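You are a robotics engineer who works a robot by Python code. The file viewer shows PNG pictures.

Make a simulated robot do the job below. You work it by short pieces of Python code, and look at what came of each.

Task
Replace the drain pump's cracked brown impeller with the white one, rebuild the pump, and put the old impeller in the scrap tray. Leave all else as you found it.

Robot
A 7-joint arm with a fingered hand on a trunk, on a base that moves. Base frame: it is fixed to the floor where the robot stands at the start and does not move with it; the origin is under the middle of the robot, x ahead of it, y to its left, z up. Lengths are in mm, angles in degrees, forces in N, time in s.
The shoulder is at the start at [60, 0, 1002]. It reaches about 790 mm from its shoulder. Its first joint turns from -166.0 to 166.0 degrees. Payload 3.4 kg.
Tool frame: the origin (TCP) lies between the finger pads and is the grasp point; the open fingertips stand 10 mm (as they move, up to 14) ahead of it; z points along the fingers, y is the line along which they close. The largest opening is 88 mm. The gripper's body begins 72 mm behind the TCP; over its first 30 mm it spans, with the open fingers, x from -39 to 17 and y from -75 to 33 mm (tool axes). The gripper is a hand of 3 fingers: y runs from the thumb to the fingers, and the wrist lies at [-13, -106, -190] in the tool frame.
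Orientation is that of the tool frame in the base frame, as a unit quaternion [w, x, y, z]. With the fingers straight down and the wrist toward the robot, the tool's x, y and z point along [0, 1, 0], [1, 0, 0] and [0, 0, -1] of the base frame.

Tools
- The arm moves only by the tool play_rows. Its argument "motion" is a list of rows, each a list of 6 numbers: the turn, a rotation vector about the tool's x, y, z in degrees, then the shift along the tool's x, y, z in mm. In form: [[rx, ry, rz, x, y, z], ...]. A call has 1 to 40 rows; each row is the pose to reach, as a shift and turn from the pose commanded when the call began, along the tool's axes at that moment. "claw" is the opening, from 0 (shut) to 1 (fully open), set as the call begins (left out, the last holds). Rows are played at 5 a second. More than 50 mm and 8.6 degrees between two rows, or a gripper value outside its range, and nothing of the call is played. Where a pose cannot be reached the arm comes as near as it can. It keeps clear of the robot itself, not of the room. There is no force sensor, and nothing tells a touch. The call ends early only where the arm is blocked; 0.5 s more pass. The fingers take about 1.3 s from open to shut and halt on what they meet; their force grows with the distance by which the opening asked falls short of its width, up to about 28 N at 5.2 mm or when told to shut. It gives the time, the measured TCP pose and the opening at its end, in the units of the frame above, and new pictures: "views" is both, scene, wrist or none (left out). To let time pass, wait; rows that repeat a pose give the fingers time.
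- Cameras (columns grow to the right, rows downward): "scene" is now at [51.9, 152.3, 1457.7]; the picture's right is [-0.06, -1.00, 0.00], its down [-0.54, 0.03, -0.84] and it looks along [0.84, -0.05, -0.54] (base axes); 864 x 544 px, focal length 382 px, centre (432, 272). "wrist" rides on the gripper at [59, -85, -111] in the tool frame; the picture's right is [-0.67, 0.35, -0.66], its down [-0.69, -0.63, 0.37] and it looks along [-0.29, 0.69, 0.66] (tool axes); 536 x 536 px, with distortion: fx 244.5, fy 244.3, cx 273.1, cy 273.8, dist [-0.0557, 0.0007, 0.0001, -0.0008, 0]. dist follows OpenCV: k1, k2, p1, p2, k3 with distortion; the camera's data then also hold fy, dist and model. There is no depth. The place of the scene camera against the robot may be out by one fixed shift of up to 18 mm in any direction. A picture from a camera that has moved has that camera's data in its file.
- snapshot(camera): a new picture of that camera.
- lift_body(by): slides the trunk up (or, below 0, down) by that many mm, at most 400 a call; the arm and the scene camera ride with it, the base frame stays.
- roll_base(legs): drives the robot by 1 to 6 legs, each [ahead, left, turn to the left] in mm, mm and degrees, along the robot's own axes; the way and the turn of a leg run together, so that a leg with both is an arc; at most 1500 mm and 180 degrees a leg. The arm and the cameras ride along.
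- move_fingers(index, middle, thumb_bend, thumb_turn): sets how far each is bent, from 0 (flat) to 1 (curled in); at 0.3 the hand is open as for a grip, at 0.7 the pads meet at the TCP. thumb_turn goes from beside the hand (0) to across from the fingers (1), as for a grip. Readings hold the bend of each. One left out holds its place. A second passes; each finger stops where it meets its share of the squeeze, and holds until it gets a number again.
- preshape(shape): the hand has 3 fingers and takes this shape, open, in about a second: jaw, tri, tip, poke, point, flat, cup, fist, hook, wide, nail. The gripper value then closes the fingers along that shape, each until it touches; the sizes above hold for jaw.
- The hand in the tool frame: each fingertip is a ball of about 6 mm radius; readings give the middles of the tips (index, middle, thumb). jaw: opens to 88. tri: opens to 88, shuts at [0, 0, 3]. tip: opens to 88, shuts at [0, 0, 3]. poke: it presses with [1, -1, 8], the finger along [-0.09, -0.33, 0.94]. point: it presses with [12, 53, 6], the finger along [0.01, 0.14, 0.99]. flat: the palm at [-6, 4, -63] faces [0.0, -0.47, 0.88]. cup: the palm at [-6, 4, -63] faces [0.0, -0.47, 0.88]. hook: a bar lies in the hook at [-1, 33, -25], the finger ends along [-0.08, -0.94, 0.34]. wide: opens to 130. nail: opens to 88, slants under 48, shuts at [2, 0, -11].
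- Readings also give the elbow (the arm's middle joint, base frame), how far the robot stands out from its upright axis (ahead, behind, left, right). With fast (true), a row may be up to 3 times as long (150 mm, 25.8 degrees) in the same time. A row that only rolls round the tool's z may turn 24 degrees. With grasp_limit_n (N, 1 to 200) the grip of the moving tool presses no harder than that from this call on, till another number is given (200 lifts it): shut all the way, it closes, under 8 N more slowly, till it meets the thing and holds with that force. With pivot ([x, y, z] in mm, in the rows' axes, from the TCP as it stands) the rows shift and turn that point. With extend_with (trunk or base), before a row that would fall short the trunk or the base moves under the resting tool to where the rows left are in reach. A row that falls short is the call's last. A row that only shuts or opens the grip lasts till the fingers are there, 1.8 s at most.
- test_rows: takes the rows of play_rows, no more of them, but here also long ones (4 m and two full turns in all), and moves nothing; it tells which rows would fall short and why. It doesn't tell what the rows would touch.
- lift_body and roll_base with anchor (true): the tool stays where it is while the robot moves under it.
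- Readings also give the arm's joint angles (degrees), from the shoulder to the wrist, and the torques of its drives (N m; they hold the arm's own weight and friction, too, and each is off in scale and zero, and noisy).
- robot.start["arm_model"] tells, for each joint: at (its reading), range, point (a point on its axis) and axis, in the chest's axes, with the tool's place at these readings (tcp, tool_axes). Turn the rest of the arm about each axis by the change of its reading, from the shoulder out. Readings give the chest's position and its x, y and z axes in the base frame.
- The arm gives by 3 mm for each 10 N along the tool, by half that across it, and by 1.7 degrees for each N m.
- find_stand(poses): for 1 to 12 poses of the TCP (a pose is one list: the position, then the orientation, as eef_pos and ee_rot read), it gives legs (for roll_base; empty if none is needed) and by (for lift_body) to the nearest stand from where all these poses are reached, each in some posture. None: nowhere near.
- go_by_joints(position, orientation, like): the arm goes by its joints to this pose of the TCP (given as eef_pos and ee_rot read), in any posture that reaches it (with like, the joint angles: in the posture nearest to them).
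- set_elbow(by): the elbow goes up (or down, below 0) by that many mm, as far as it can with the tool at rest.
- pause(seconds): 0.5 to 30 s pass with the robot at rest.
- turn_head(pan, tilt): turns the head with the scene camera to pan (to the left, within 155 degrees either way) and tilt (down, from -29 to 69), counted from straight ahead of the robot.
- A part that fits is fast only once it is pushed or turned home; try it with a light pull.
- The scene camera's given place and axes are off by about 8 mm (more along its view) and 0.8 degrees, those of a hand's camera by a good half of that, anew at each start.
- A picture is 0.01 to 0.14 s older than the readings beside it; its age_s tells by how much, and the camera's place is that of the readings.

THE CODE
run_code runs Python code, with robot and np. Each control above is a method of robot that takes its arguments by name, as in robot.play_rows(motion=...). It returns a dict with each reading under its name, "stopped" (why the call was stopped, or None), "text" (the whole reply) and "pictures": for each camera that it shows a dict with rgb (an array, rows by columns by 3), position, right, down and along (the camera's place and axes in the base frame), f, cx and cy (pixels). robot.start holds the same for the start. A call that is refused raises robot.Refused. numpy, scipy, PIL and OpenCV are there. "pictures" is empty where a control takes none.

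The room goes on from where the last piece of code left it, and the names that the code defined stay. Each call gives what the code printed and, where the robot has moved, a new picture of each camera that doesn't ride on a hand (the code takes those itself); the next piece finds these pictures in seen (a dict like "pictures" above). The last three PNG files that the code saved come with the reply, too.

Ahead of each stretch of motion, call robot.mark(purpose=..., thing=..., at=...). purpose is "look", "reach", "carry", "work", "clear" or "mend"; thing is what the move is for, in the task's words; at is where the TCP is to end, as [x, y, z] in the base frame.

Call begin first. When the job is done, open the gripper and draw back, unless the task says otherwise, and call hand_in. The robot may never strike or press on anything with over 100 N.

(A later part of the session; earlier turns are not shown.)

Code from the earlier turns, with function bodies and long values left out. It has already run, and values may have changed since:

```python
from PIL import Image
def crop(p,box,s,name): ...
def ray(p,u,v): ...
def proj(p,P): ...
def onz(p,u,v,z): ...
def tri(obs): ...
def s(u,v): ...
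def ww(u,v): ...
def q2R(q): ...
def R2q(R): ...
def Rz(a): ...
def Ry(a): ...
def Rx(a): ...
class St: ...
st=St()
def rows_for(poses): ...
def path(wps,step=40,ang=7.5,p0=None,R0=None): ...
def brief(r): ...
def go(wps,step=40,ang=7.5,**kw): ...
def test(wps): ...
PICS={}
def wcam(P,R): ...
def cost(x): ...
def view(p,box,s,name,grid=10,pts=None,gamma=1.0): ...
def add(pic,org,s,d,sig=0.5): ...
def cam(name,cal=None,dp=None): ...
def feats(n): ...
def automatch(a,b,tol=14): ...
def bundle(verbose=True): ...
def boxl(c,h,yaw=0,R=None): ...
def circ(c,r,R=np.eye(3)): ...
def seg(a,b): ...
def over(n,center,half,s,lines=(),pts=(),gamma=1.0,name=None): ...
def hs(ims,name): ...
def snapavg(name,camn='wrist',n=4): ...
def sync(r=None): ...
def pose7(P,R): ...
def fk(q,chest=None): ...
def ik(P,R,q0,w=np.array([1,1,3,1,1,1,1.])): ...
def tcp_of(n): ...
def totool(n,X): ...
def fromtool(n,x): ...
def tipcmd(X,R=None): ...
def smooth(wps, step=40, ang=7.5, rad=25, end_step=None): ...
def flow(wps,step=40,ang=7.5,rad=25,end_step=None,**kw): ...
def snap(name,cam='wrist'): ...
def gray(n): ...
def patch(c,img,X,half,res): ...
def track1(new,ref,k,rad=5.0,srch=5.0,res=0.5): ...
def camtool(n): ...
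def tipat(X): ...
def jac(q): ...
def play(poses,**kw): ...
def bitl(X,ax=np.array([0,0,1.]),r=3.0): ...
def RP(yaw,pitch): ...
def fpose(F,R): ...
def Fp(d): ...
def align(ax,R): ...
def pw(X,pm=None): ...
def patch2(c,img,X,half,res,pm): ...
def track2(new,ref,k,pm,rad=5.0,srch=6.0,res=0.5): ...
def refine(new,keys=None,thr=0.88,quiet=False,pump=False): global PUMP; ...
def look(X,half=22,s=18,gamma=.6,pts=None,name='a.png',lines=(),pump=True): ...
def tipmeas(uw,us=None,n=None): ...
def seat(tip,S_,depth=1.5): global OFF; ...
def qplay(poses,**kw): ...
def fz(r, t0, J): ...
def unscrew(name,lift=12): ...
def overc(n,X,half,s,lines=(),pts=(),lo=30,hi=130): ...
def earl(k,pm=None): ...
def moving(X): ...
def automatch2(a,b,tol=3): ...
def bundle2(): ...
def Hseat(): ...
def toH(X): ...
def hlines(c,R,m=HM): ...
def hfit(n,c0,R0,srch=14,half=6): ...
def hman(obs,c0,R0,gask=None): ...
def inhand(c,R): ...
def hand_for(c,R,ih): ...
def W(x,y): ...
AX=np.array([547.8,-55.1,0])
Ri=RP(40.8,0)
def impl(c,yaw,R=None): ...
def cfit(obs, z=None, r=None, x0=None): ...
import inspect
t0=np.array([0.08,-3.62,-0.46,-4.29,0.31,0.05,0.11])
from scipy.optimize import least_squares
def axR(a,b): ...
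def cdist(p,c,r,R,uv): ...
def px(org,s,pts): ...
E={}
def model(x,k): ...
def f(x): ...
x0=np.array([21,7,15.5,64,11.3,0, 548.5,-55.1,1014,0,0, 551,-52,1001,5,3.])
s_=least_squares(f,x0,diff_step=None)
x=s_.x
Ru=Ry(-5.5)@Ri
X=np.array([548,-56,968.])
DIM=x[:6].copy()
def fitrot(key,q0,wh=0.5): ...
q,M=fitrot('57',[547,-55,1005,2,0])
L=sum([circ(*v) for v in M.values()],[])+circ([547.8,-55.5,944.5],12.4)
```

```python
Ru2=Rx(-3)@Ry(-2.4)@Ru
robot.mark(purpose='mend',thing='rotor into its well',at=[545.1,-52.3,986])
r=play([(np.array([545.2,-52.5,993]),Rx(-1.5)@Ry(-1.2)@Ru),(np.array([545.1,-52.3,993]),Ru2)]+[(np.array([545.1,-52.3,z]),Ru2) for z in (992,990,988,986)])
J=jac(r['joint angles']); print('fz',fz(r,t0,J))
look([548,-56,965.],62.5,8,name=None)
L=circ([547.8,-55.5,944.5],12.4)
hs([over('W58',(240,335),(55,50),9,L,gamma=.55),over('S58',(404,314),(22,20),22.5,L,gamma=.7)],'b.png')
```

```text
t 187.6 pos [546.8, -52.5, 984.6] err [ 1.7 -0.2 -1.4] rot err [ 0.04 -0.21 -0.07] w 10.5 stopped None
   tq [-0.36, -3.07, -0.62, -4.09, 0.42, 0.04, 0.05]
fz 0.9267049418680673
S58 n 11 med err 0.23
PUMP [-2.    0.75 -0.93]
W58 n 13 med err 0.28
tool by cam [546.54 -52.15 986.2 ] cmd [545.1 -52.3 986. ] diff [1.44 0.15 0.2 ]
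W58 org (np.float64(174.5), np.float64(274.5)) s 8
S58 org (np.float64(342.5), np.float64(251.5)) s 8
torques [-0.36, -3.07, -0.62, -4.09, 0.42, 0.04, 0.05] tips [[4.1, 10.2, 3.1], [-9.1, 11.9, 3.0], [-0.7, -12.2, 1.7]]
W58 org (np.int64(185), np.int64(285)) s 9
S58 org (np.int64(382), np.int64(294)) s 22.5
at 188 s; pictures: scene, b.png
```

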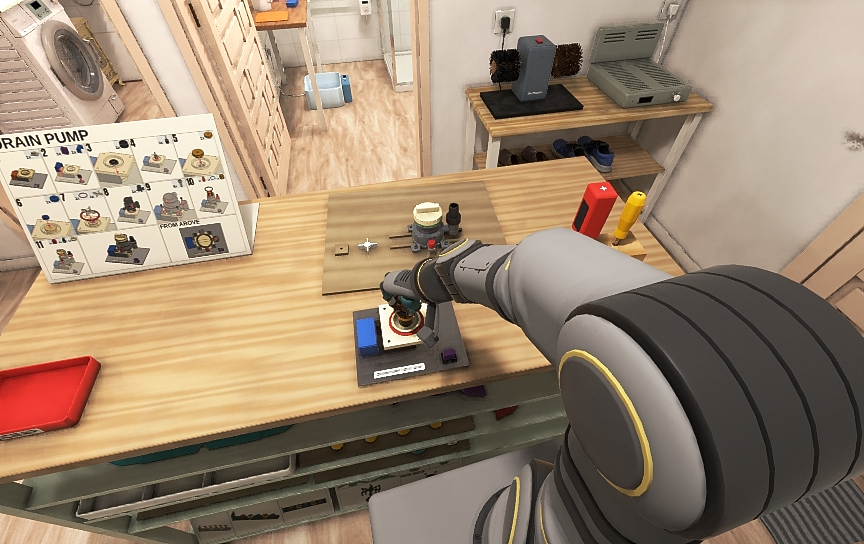

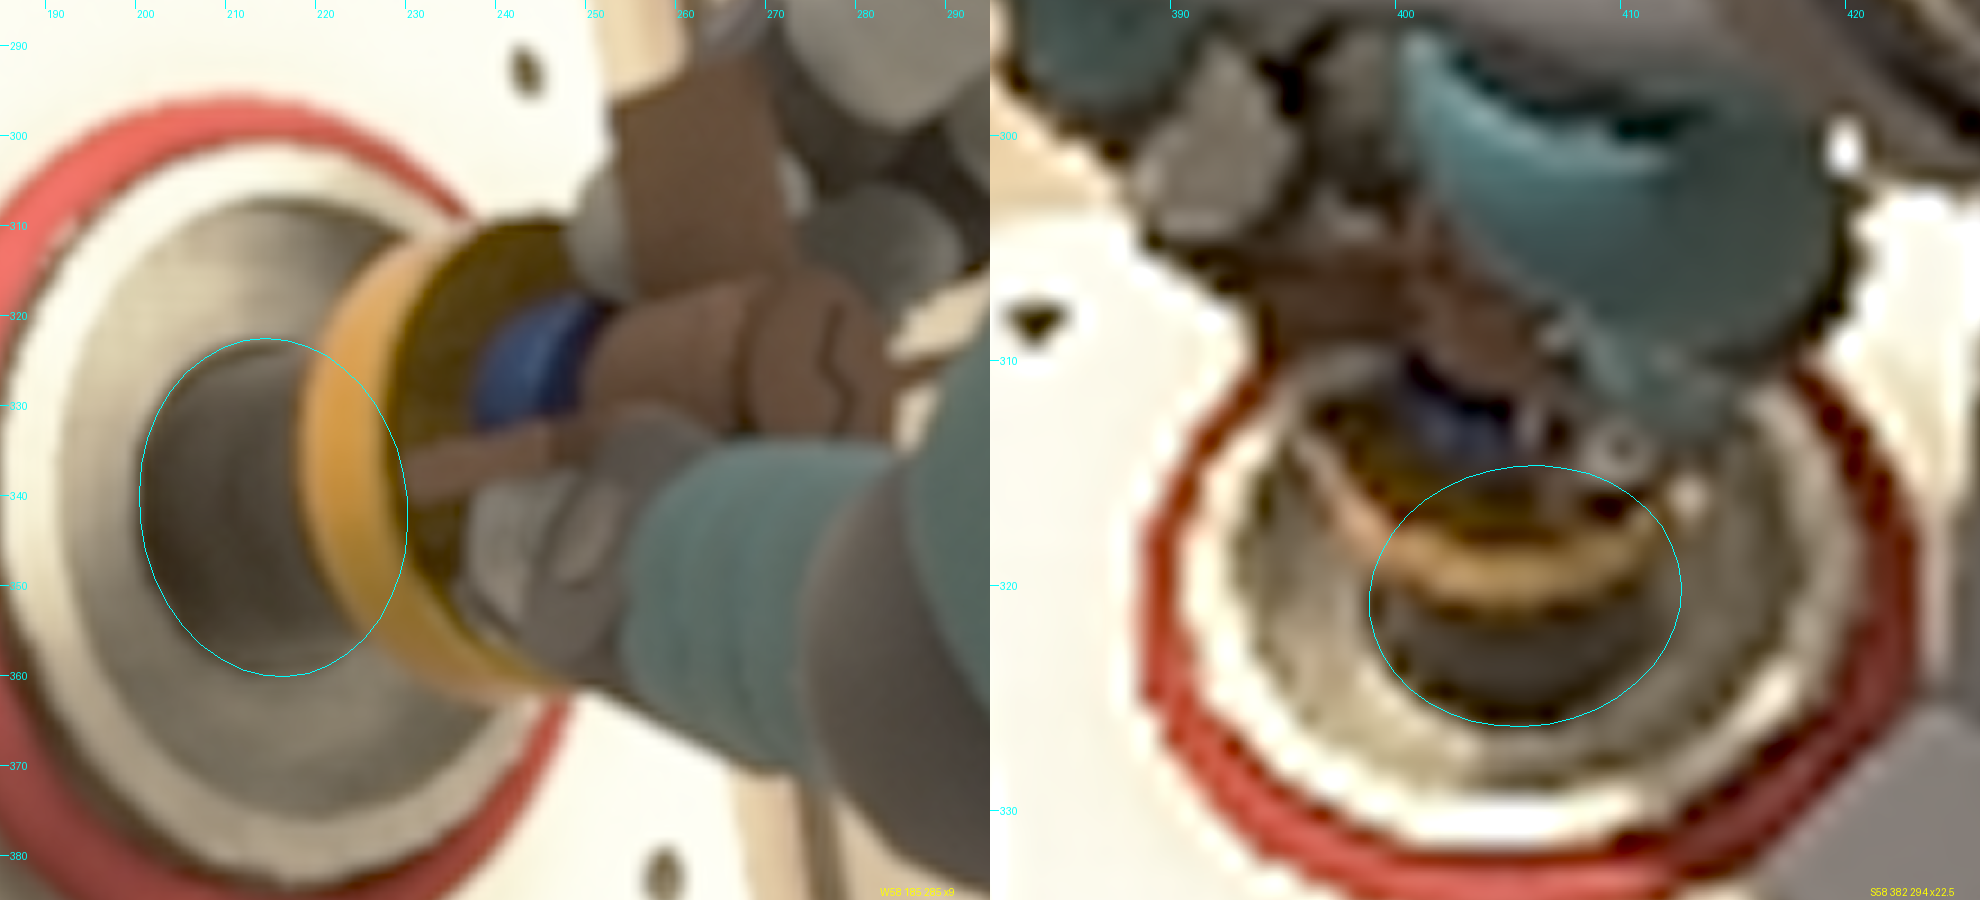

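```python
robot.mark(purpose='mend',thing='rotor down to its lower bearing',at=[545.1,-52.3,962])
tb=np.array(st.last['joint torques']); zb=986
dtdz=(np.array([-0.11,-3.94,0.29,-3.45,0.37,0.01,0.07])-np.array([0.08,-3.62,-0.46,-4.29,0.31,0.05,0.11]))/(967-1000)
for zs in [(983,980,977,974),(972,970),(968,966),(964.5,963)]:
    r=qplay([(np.array([545.1,-52.3,z]),Ru2) for z in zs]); J=jac(r['joint angles'])
    f=fz(r,tb+dtdz*(zs[-1]-zb),J); print(zs[-1],'fz %.1f'%f,r['eef_pos'],r['joint torques'])
    if f>5: break
look([548,-56,965.],62.5,8,name=None)
L=circ([547.8,-55.5,944.5],15.5)
hs([over('W59',(240,335),(55,50),9,L,gamma=.55),over('S59',(404,316),(22,20),22.5,L,gamma=.7)],'a.png')
```

```text
974 fz -1.1 [547.3, -52.9, 974.4] [-0.35, -3.48, -0.46, -4.12, 0.43, 0.11, 0.08]
970 fz -1.1 [547.2, -51.9, 970.8] [0.22, -3.67, -0.49, -3.96, 0.38, 0.15, 0.08]
966 fz -2.6 [547.1, -52.9, 965.6] [-0.1, -3.79, -0.2, -4.51, 0.37, 0.14, 0.07]
963 fz 1.0 [548.2, -51.8, 964.3] [0.63, -2.7, -0.71, -3.28, 0.19, 0.0, 0.0]
S59 n 10 med err 0.24
PUMP [-2.23  0.95 -0.99]
W59 n 12 med err 0.31
tool by cam [546.23 -51.39 963.44] cmd [545.1 -52.3 963. ] diff [1.13 0.91 0.44]
W59 org (np.float64(202.5), np.float64(268.5)) s 8
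S59 org (np.float64(342.5), np.float64(251.5)) s 8
torques [0.63, -2.7, -0.71, -3.28, 0.19, 0.0, 0.0] tips [[4.1, 10.2, 3.1], [-9.2, 12.1, 3.5], [-1.9, -12.0, 1.8]]
W59 org (np.int64(185), np.int64(285)) s 9
S59 org (np.int64(382), np.int64(296)) s 22.5
at 192 s; pictures: scene, a.png
```

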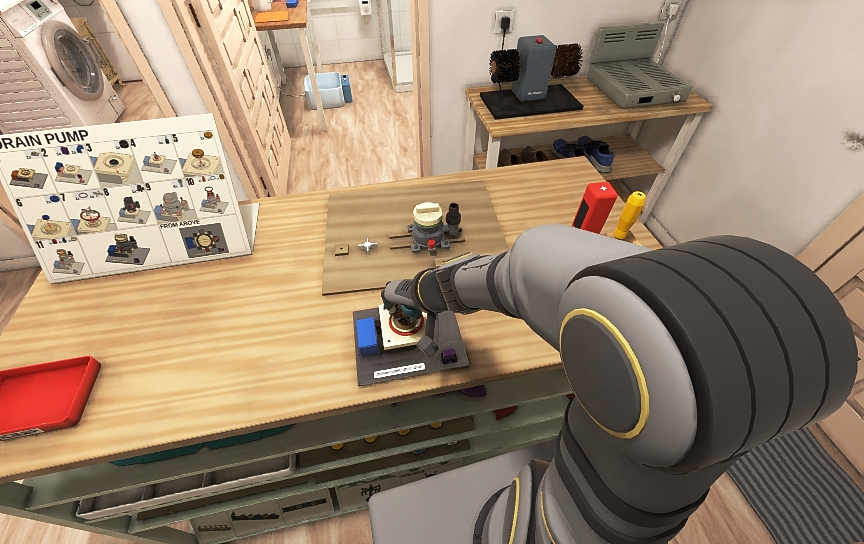

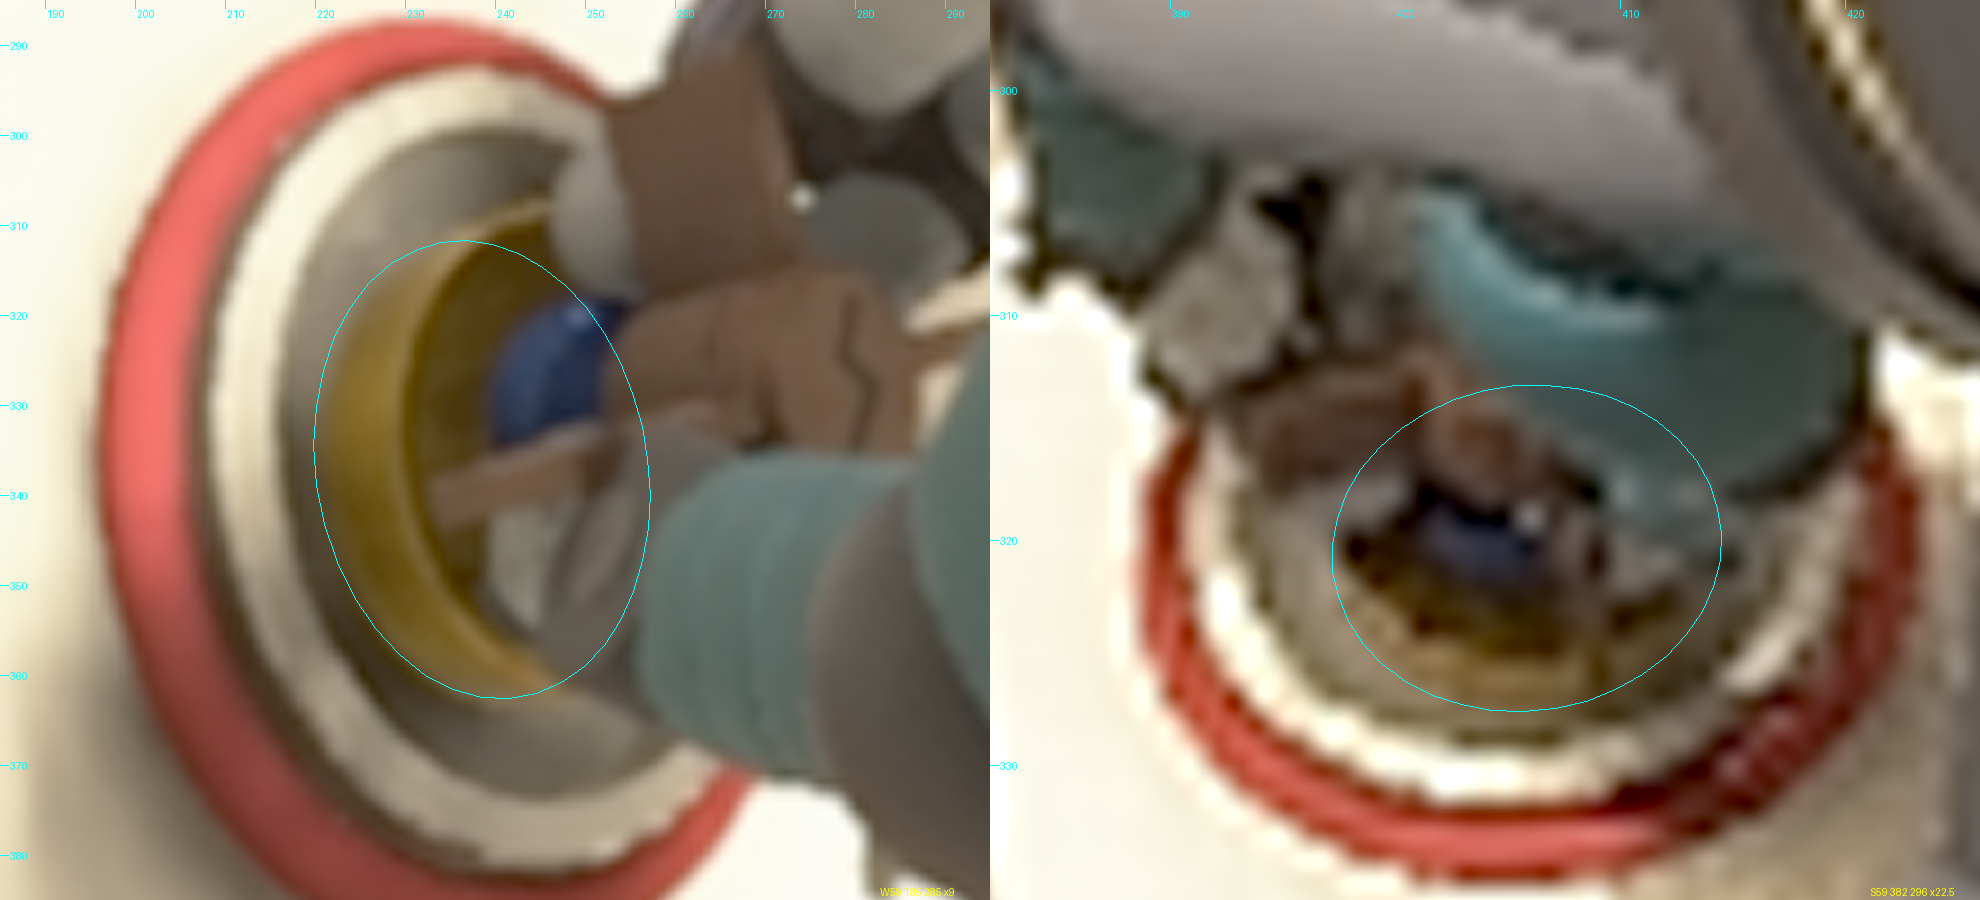

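```python
robot.mark(purpose='mend',thing='bearing cap, pressed home',at=[545.1,-52.0,955])
tb2=np.array([-0.1,-3.7,-0.4,-4.15,0.38,0.14,0.07])
for zs in [(962,961),(960,959),(958,957),(956,955),(954,953)]:
    r=qplay([(np.array([545.1,-52.1,z]),Ru2) for z in zs]); J=jac(r['joint angles'])
    f=fz(r,tb2,J); snapavg('_t'); refine('_t',quiet=True); PICS['p%d'%zs[-1]]=PICS['_t']
    print(zs[-1],'fz %.1f'%f,r['eef_pos'],camtool('_t')[0].round(2),r['joint torques'])
    if f>22: break
look([548,-56,965.],62.5,8,name=None)
L=circ([547.8,-55.5,944.5],15.5)
hs([over('W60',(240,335),(55,50),9,L,gamma=.55),over('S60',(404,316),(22,20),22.5,L,gamma=.7)],'a.png')
```

```text
_t n 12 med err 0.32
961 fz 7.0 [548.4, -52.7, 964.0] [545.85 -51.05 963.12] [0.69, -2.43, -0.99, -1.81, -0.05, -0.59, -0.07]
_t n 12 med err 0.33
959 fz 5.7 [546.5, -53.6, 960.2] [546.25 -51.35 960.05] [0.55, -2.73, -0.83, -2.18, -0.13, -0.31, 0.04]
_t n 12 med err 0.33
957 fz 10.9 [546.7, -53.9, 959.7] [546.56 -51.65 959.51] [0.22, -1.07, -0.54, -0.55, -0.42, -0.47, 0.0]
_t n 12 med err 0.34
955 fz 16.1 [547.1, -52.3, 959.0] [546.42 -51.47 959.37] [-0.59, 0.07, -0.07, 1.49, -0.4, -0.29, -0.01]
_t n 12 med err 0.35
953 fz 22.4 [547.0, -52.2, 958.8] [546.35 -51.26 959.28] [-0.72, 1.9, 0.18, 3.55, -0.85, -0.47, 0.03]
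S60 n 10 med err 0.22
PUMP [-2.25  1.04 -0.94]
W60 n 12 med err 0.37
tool by cam [546.29 -51.22 959.32] cmd [545.1 -52.1 953. ] diff [1.19 0.88 6.32]
W60 org (np.float64(207.5), np.float64(267.5)) s 8
S60 org (np.float64(342.5), np.float64(250.5)) s 8
torques [-0.72, 1.9, 0.18, 3.55, -0.85, -0.47, 0.03] tips [[3.8, 9.7, 2.4], [-9.5, 13.1, 2.6], [-1.9, -11.5, 1.0]]
W60 org (np.int64(185), np.int64(285)) s 9
S60 org (np.int64(382), np.int64(296)) s 22.5
at 196 s; pictures: scene, a.png
```

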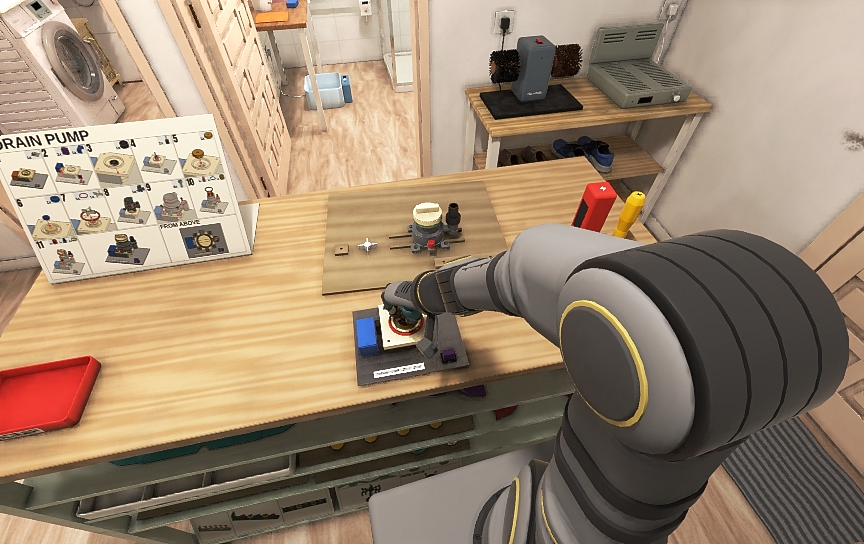

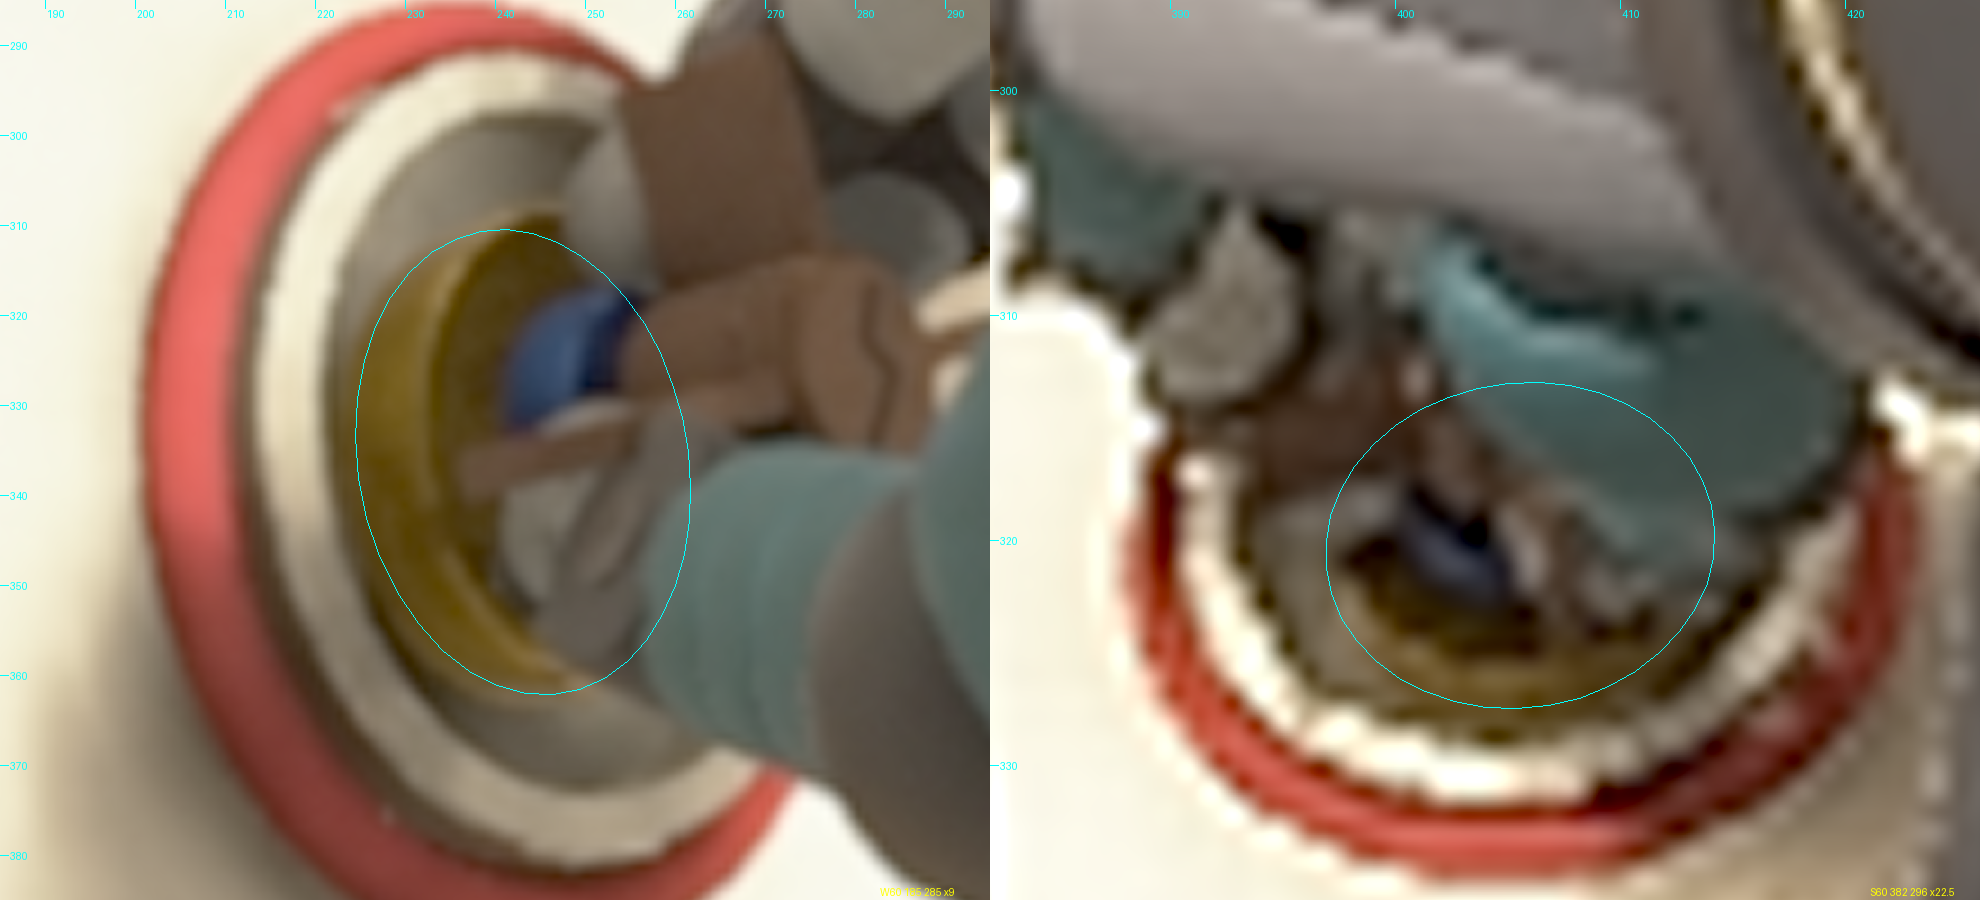

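```python
PI2=np.array([548.2,-51.5,967.5])
robot.mark(purpose='mend',thing='old impeller, grip anew at the hub',at=PI2.tolist())
qplay([(np.array([545.1,-52.1,957]),Ru2),(np.array([545.1,-52.1,960]),Ru2)])
from scipy.spatial.transform import Rotation as Rot, Slerp
sl=Slerp([0,1],Rot.from_matrix([Ru2,Ri]))
p0=np.array([545.1,-52.1,960.5])
r=play([(p0,Ru2),(p0,Ru2)]+[(p0+(PI2-p0)*t,sl(t).as_matrix()) for t in (0.25,0.5,0.75,1)],claw=0.4)
look([548,-56,965.],62.5,8,name=None)
L=circ([547.8,-55.5,944.5],15.5)+impl([547.8,-55.1,970.5],-4.1)
hs([over('W61',(245,335),(55,50),9,L,gamma=.55),over('S61',(404,316),(22,20),22.5,L,gamma=.7)],'a.png')
hs([over('W51',[548,-56,960.],(44,40),11.25,L,gamma=.55),over('S49',(404,316),(22,20),22.5,L,gamma=.7)],'b.png')
```

```text
t 199.3 pos [551.3, -51.5, 967.3] err [ 3.1  0.  -0.2] rot err [-0.29 -0.37  0.17] w 34.9 stopped None
   tq [-0.3, -4.07, -0.2, -4.15, 0.2, 0.16, 0.13]
S61 n 10 med err 0.24
PUMP [-2.31  0.9  -1.  ]
W61 n 11 med err 0.35
tool by cam [549.35 -50.66 966.47] cmd [548.2 -51.5 967.5] diff [ 1.15  0.84 -1.03]
W61 org (np.float64(195.5), np.float64(271.5)) s 8
S61 org (np.float64(342.5), np.float64(251.5)) s 8
torques [-0.3, -4.07, -0.2, -4.15, 0.2, 0.16, 0.13] tips [[5.8, 23.8, 4.3], [-8.9, 24.4, 2.9], [-0.2, -24.7, 2.3]]
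W61 org (np.int64(190), np.int64(285)) s 9
S61 org (np.int64(382), np.int64(296)) s 22.5
W51 org (np.float64(180.0), np.float64(299.0)) s 11.25
S49 org (np.int64(382), np.int64(296)) s 22.5
at 199 s; pictures: scene, a.png, b.png
```

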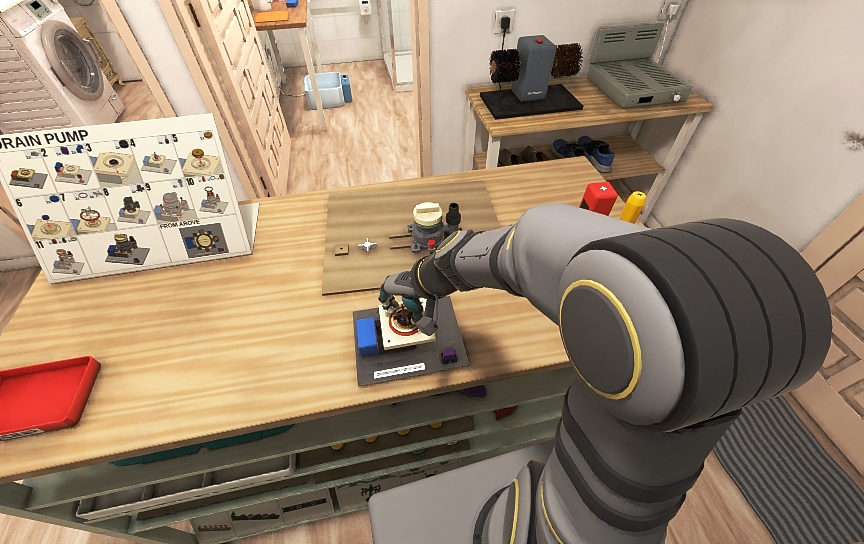

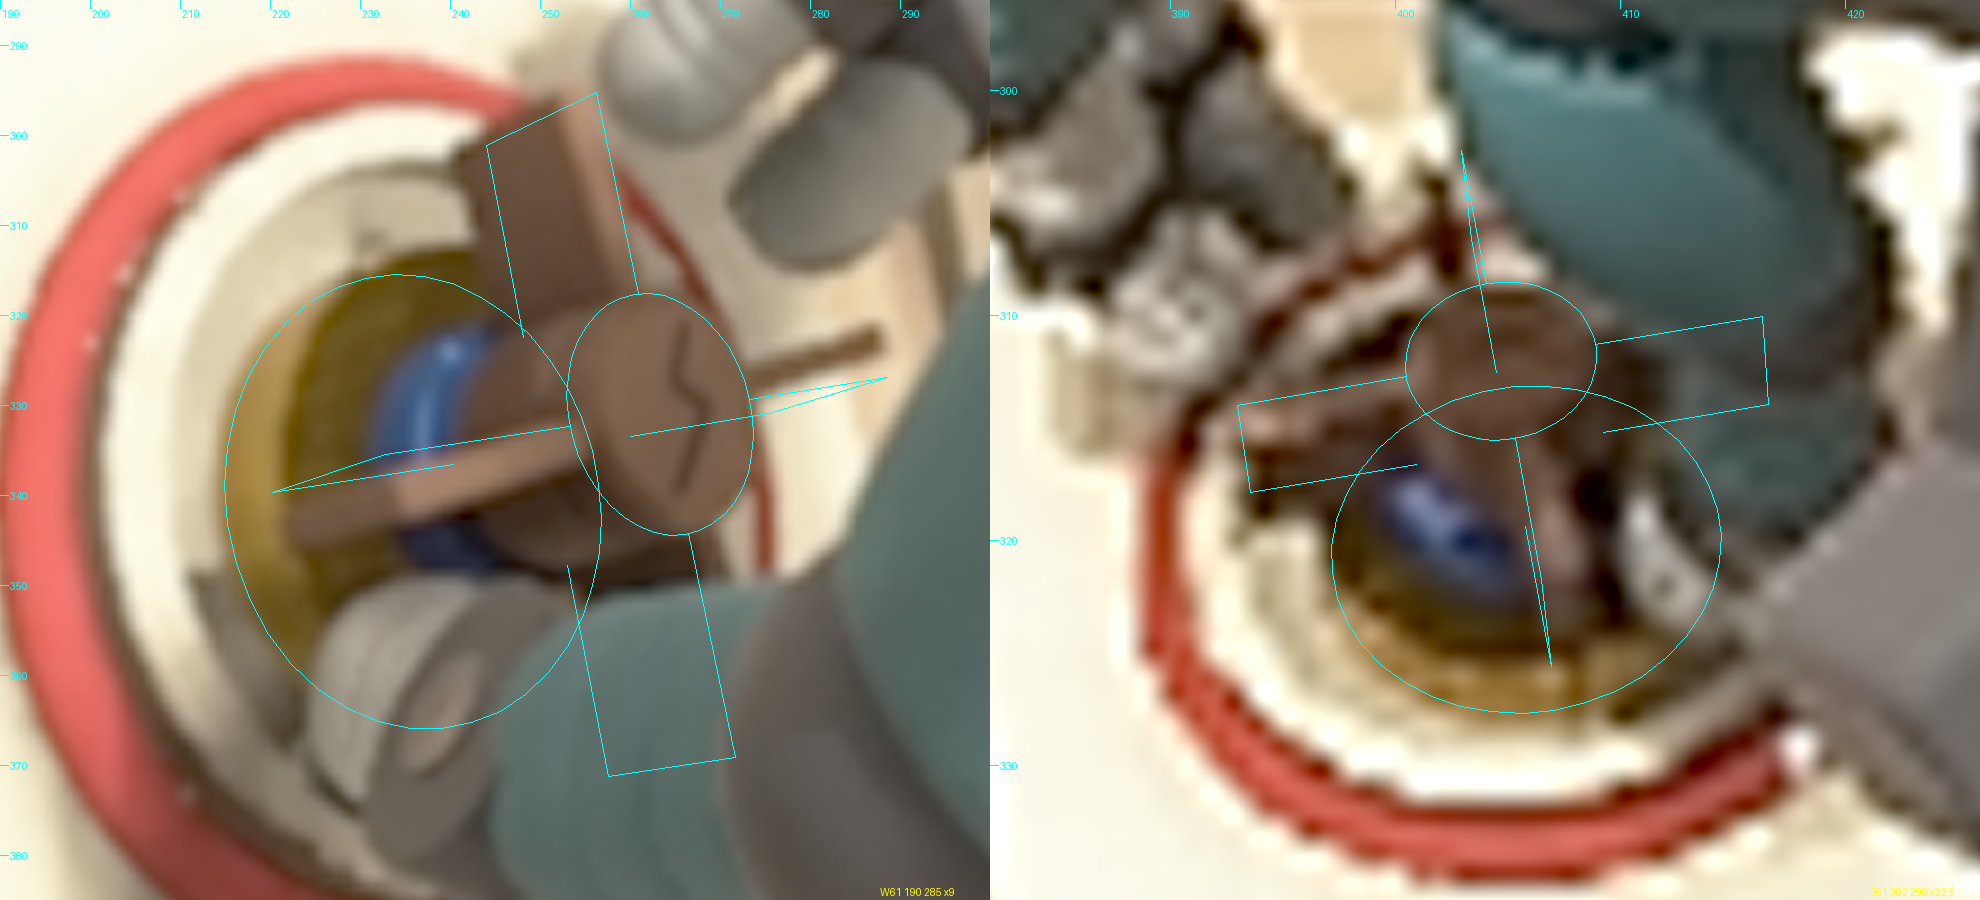

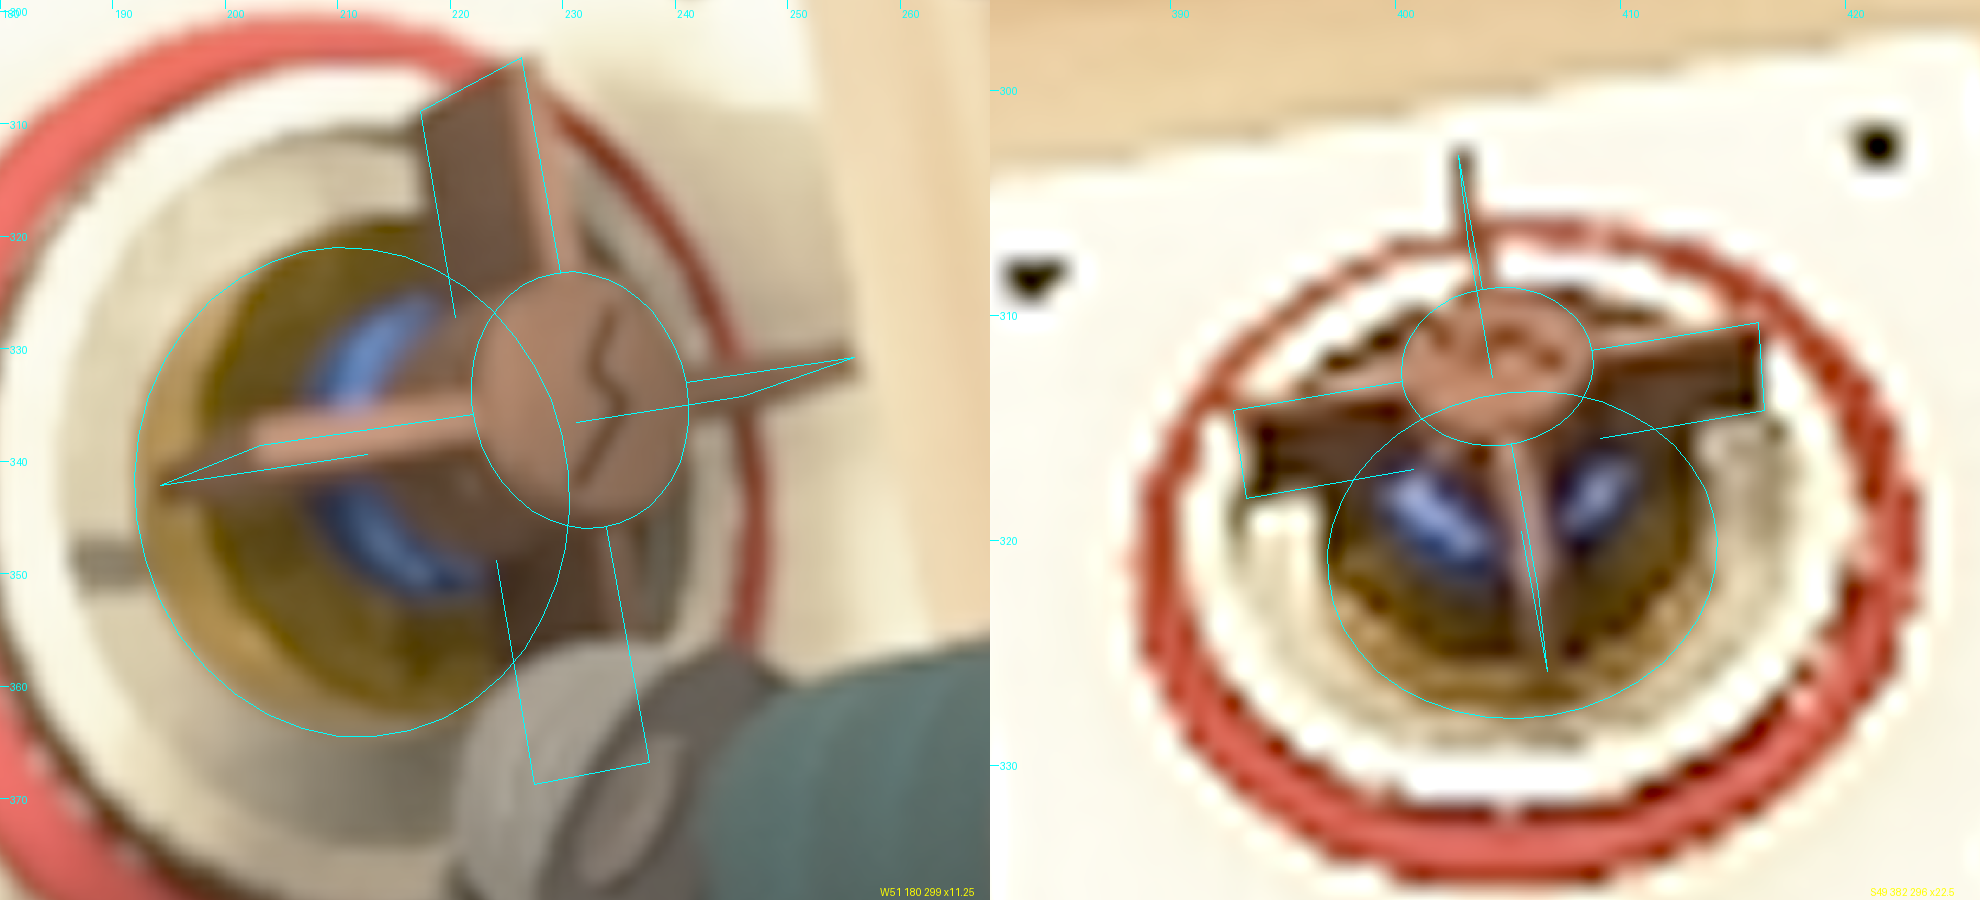

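```python
robot.mark(purpose='work',thing='old impeller, pull off the shaft',at=(PI2+[0,0,6]).tolist())
PI2=np.array([548.2,-51.8,967.8])
r=qplay([(PI2,Ri)],claw=0.0,grasp_limit_n=15)
tb3=np.array(r['joint torques']); J=jac(r['joint angles']); print(r['joint torques'],r['fingertips'])
snapavg('q0'); refine('q0',quiet=True); print(camtool('q0')[0].round(2))
names=['q0']; fprev=0
for k,dz in enumerate((1.5,3,4.5)):
    r=qplay([(PI2+[0,0,dz-0.7],Ri),(PI2+[0,0,dz],Ri)]); n='q%d'%(k+1); snapavg(n); refine(n,quiet=True); names.append(n)
    f=fz(r,tb3,J); print(dz,'fz %.1f'%f,camtool(n)[0].round(2),r['joint torques'])
    if f>fprev+1.5: break
    fprev=f
L=circ([547.8,-55.5,944.5],15.5)+circ([547.8,-55.5,952],15.5)+impl([547.8,-55.1,970.5],-4.1)
ims=[over(n,[548,-56,958.],(40,36),11,L,gamma=.55) for n in names]
while len(ims)<4: ims.append(ims[-1]*0)
Image.fromarray(np.vstack([np.hstack(ims[:2]),np.hstack(ims[2:4])])).save('c.png')
```

```text
[-0.01, -4.67, -0.12, -3.97, 0.36, 0.11, 0.07] [[4.1, 11.3, 2.4], [-9.1, 12.8, 3.6], [0.2, -12.4, 2.6]]
q0 n 12 med err 0.36
[548.83 -51.04 966.82]
q1 n 12 med err 0.4
1.5 fz -0.1 [549.07 -51.2  967.77] [-0.41, -4.19, -0.11, -4.24, 0.24, 0.08, 0.12]
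q2 n 12 med err 0.37
3 fz -0.0 [549.04 -51.32 969.17] [0.17, -4.81, 0.0, -3.9, 0.21, 0.21, 0.13]
q3 n 12 med err 0.39
4.5 fz -1.3 [548.87 -50.89 970.55] [-0.27, -5.03, -0.15, -4.37, 0.21, 0.26, 0.15]
q0 org (np.float64(211.0), np.float64(300.0)) s 11
q1 org (np.float64(210.0), np.float64(300.0)) s 11
q2 org (np.float64(208.0), np.float64(300.0)) s 11
q3 org (np.float64(207.0), np.float64(301.0)) s 11
at 203 s; pictures: scene, c.png
```

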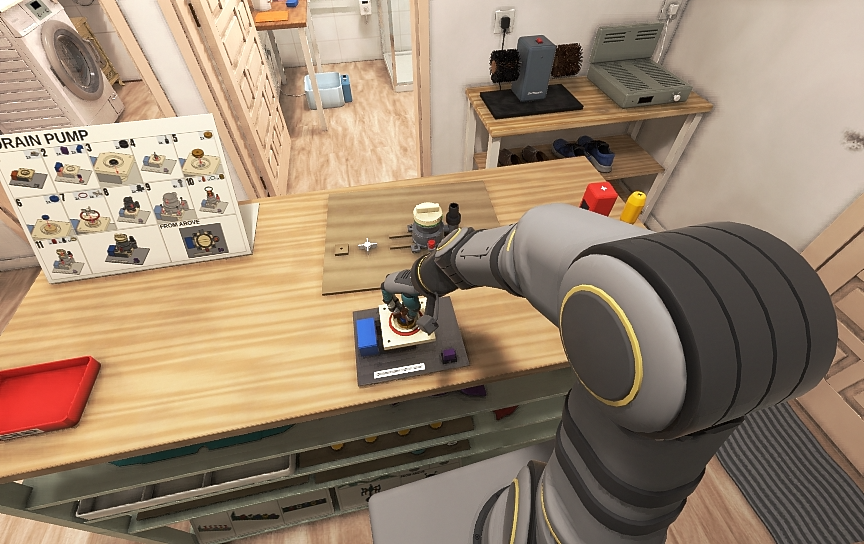

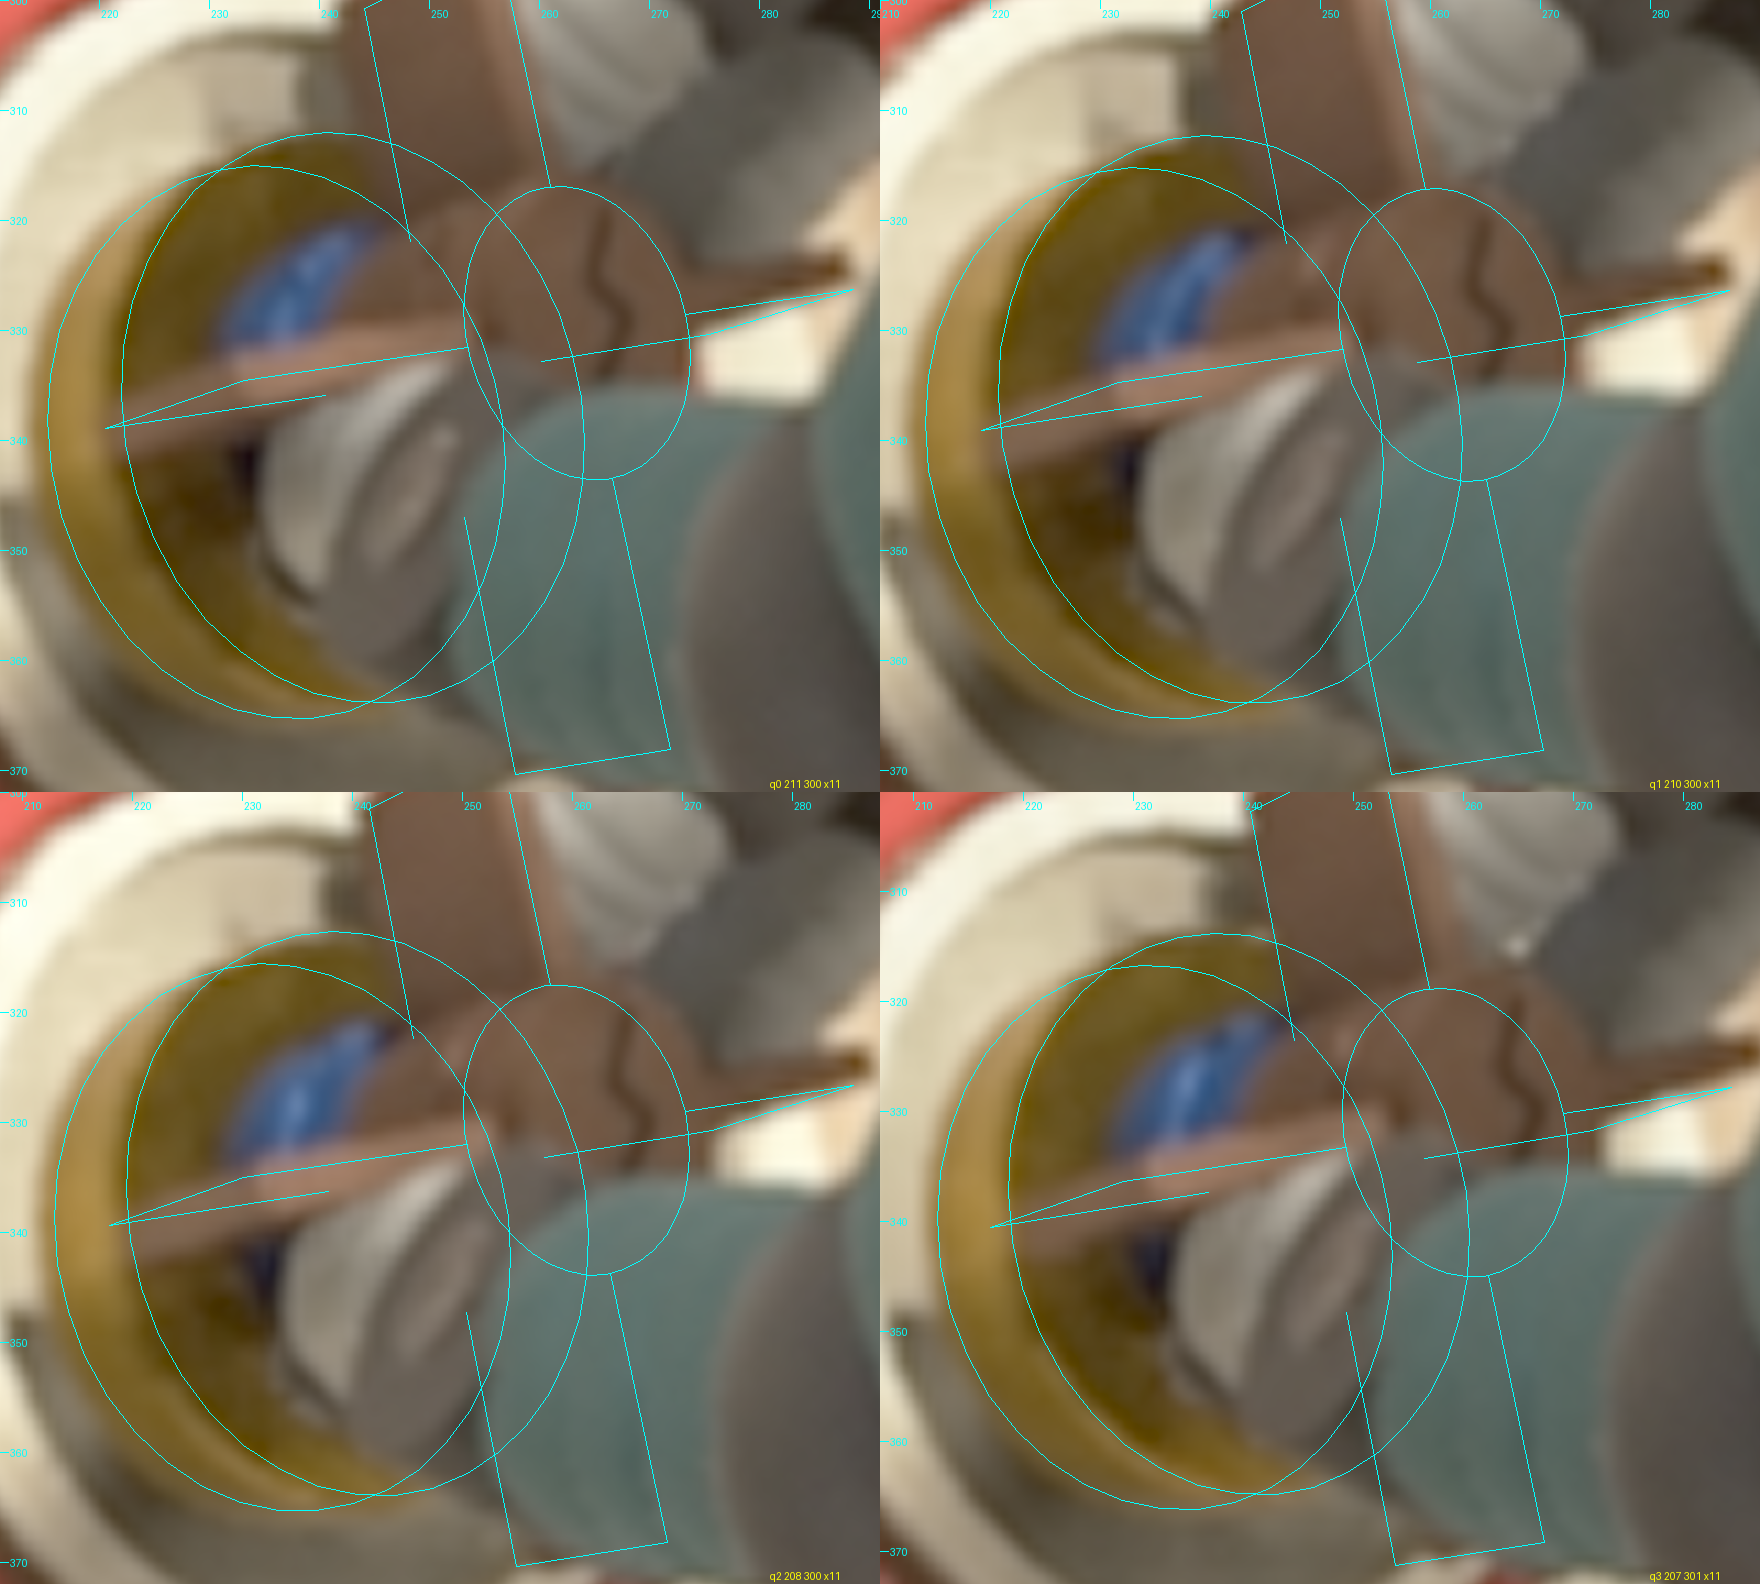

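```python
def sph(n,c,r=6):
    p=cam(n); d=np.array(c)-np.array(p['position']); d/=np.linalg.norm(d); a=np.cross(d,[0,0,1]); a/=np.linalg.norm(a); b=np.cross(d,a)
    return circ(c,r,np.c_[a,b,d])
def tipsw(n,tips):
    T_=camtool(n); return [T_[0]+T_[1]@np.array(t) for t in tips]
tp61=tipsw('W61',[[5.8,23.8,4.3],[-8.9,24.4,2.9],[-0.2,-24.7,2.3]]); tq=tipsw('q0',[[4.1,11.3,2.4],[-9.1,12.8,3.6],[0.2,-12.4,2.6]])
print(np.round(tp61,1),np.round(tq,1)); print([np.hypot(*(t-AX)[:2]).round(1) for t in tq])
L0=impl([547.8,-55.1,970.5],0)
hs([over('W61',(252,330),(50,50),9,L0+sum([sph('W61',t) for t in tp61],[]),gamma=.55),over('q0',(252,330),(50,50),9,L0+sum([sph('q0',t) for t in tq],[]),gamma=.55)],'a.png')
snapavg('Sq3','scene'); refine('Sq3',quiet=True); tq3=tipsw('q3',st.last['fingertips'])
hs([over('S61',(404,314),(20,20),22.5,L0+sum([sph('S61',t) for t in tp61],[]),gamma=.6),over('Sq3',(404,314),(20,20),22.5,impl([547.3,-55.4,973.5],0)+sum([sph('Sq3',t) for t in tq3],[]),gamma=.6)],'b.png')
```

```text
[[563.5 -30.7 962.1]
 [573.6 -41.3 963.7]
 [530.9 -67.1 964.2]] [[554.7 -40.5 964.4]
 [564.5 -49.5 963.3]
 [539.4 -59.1 964.2]]
[np.float64(16.1), np.float64(17.6), np.float64(9.3)]
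W61 org (np.int64(202), np.int64(280)) s 9
q0 org (np.int64(202), np.int64(280)) s 9
Sq3 n 10 med err 0.24
S61 org (np.int64(384), np.int64(294)) s 22.5
Sq3 org (np.int64(384), np.int64(294)) s 22.5
at 203 s; pictures: a.png, b.png
```

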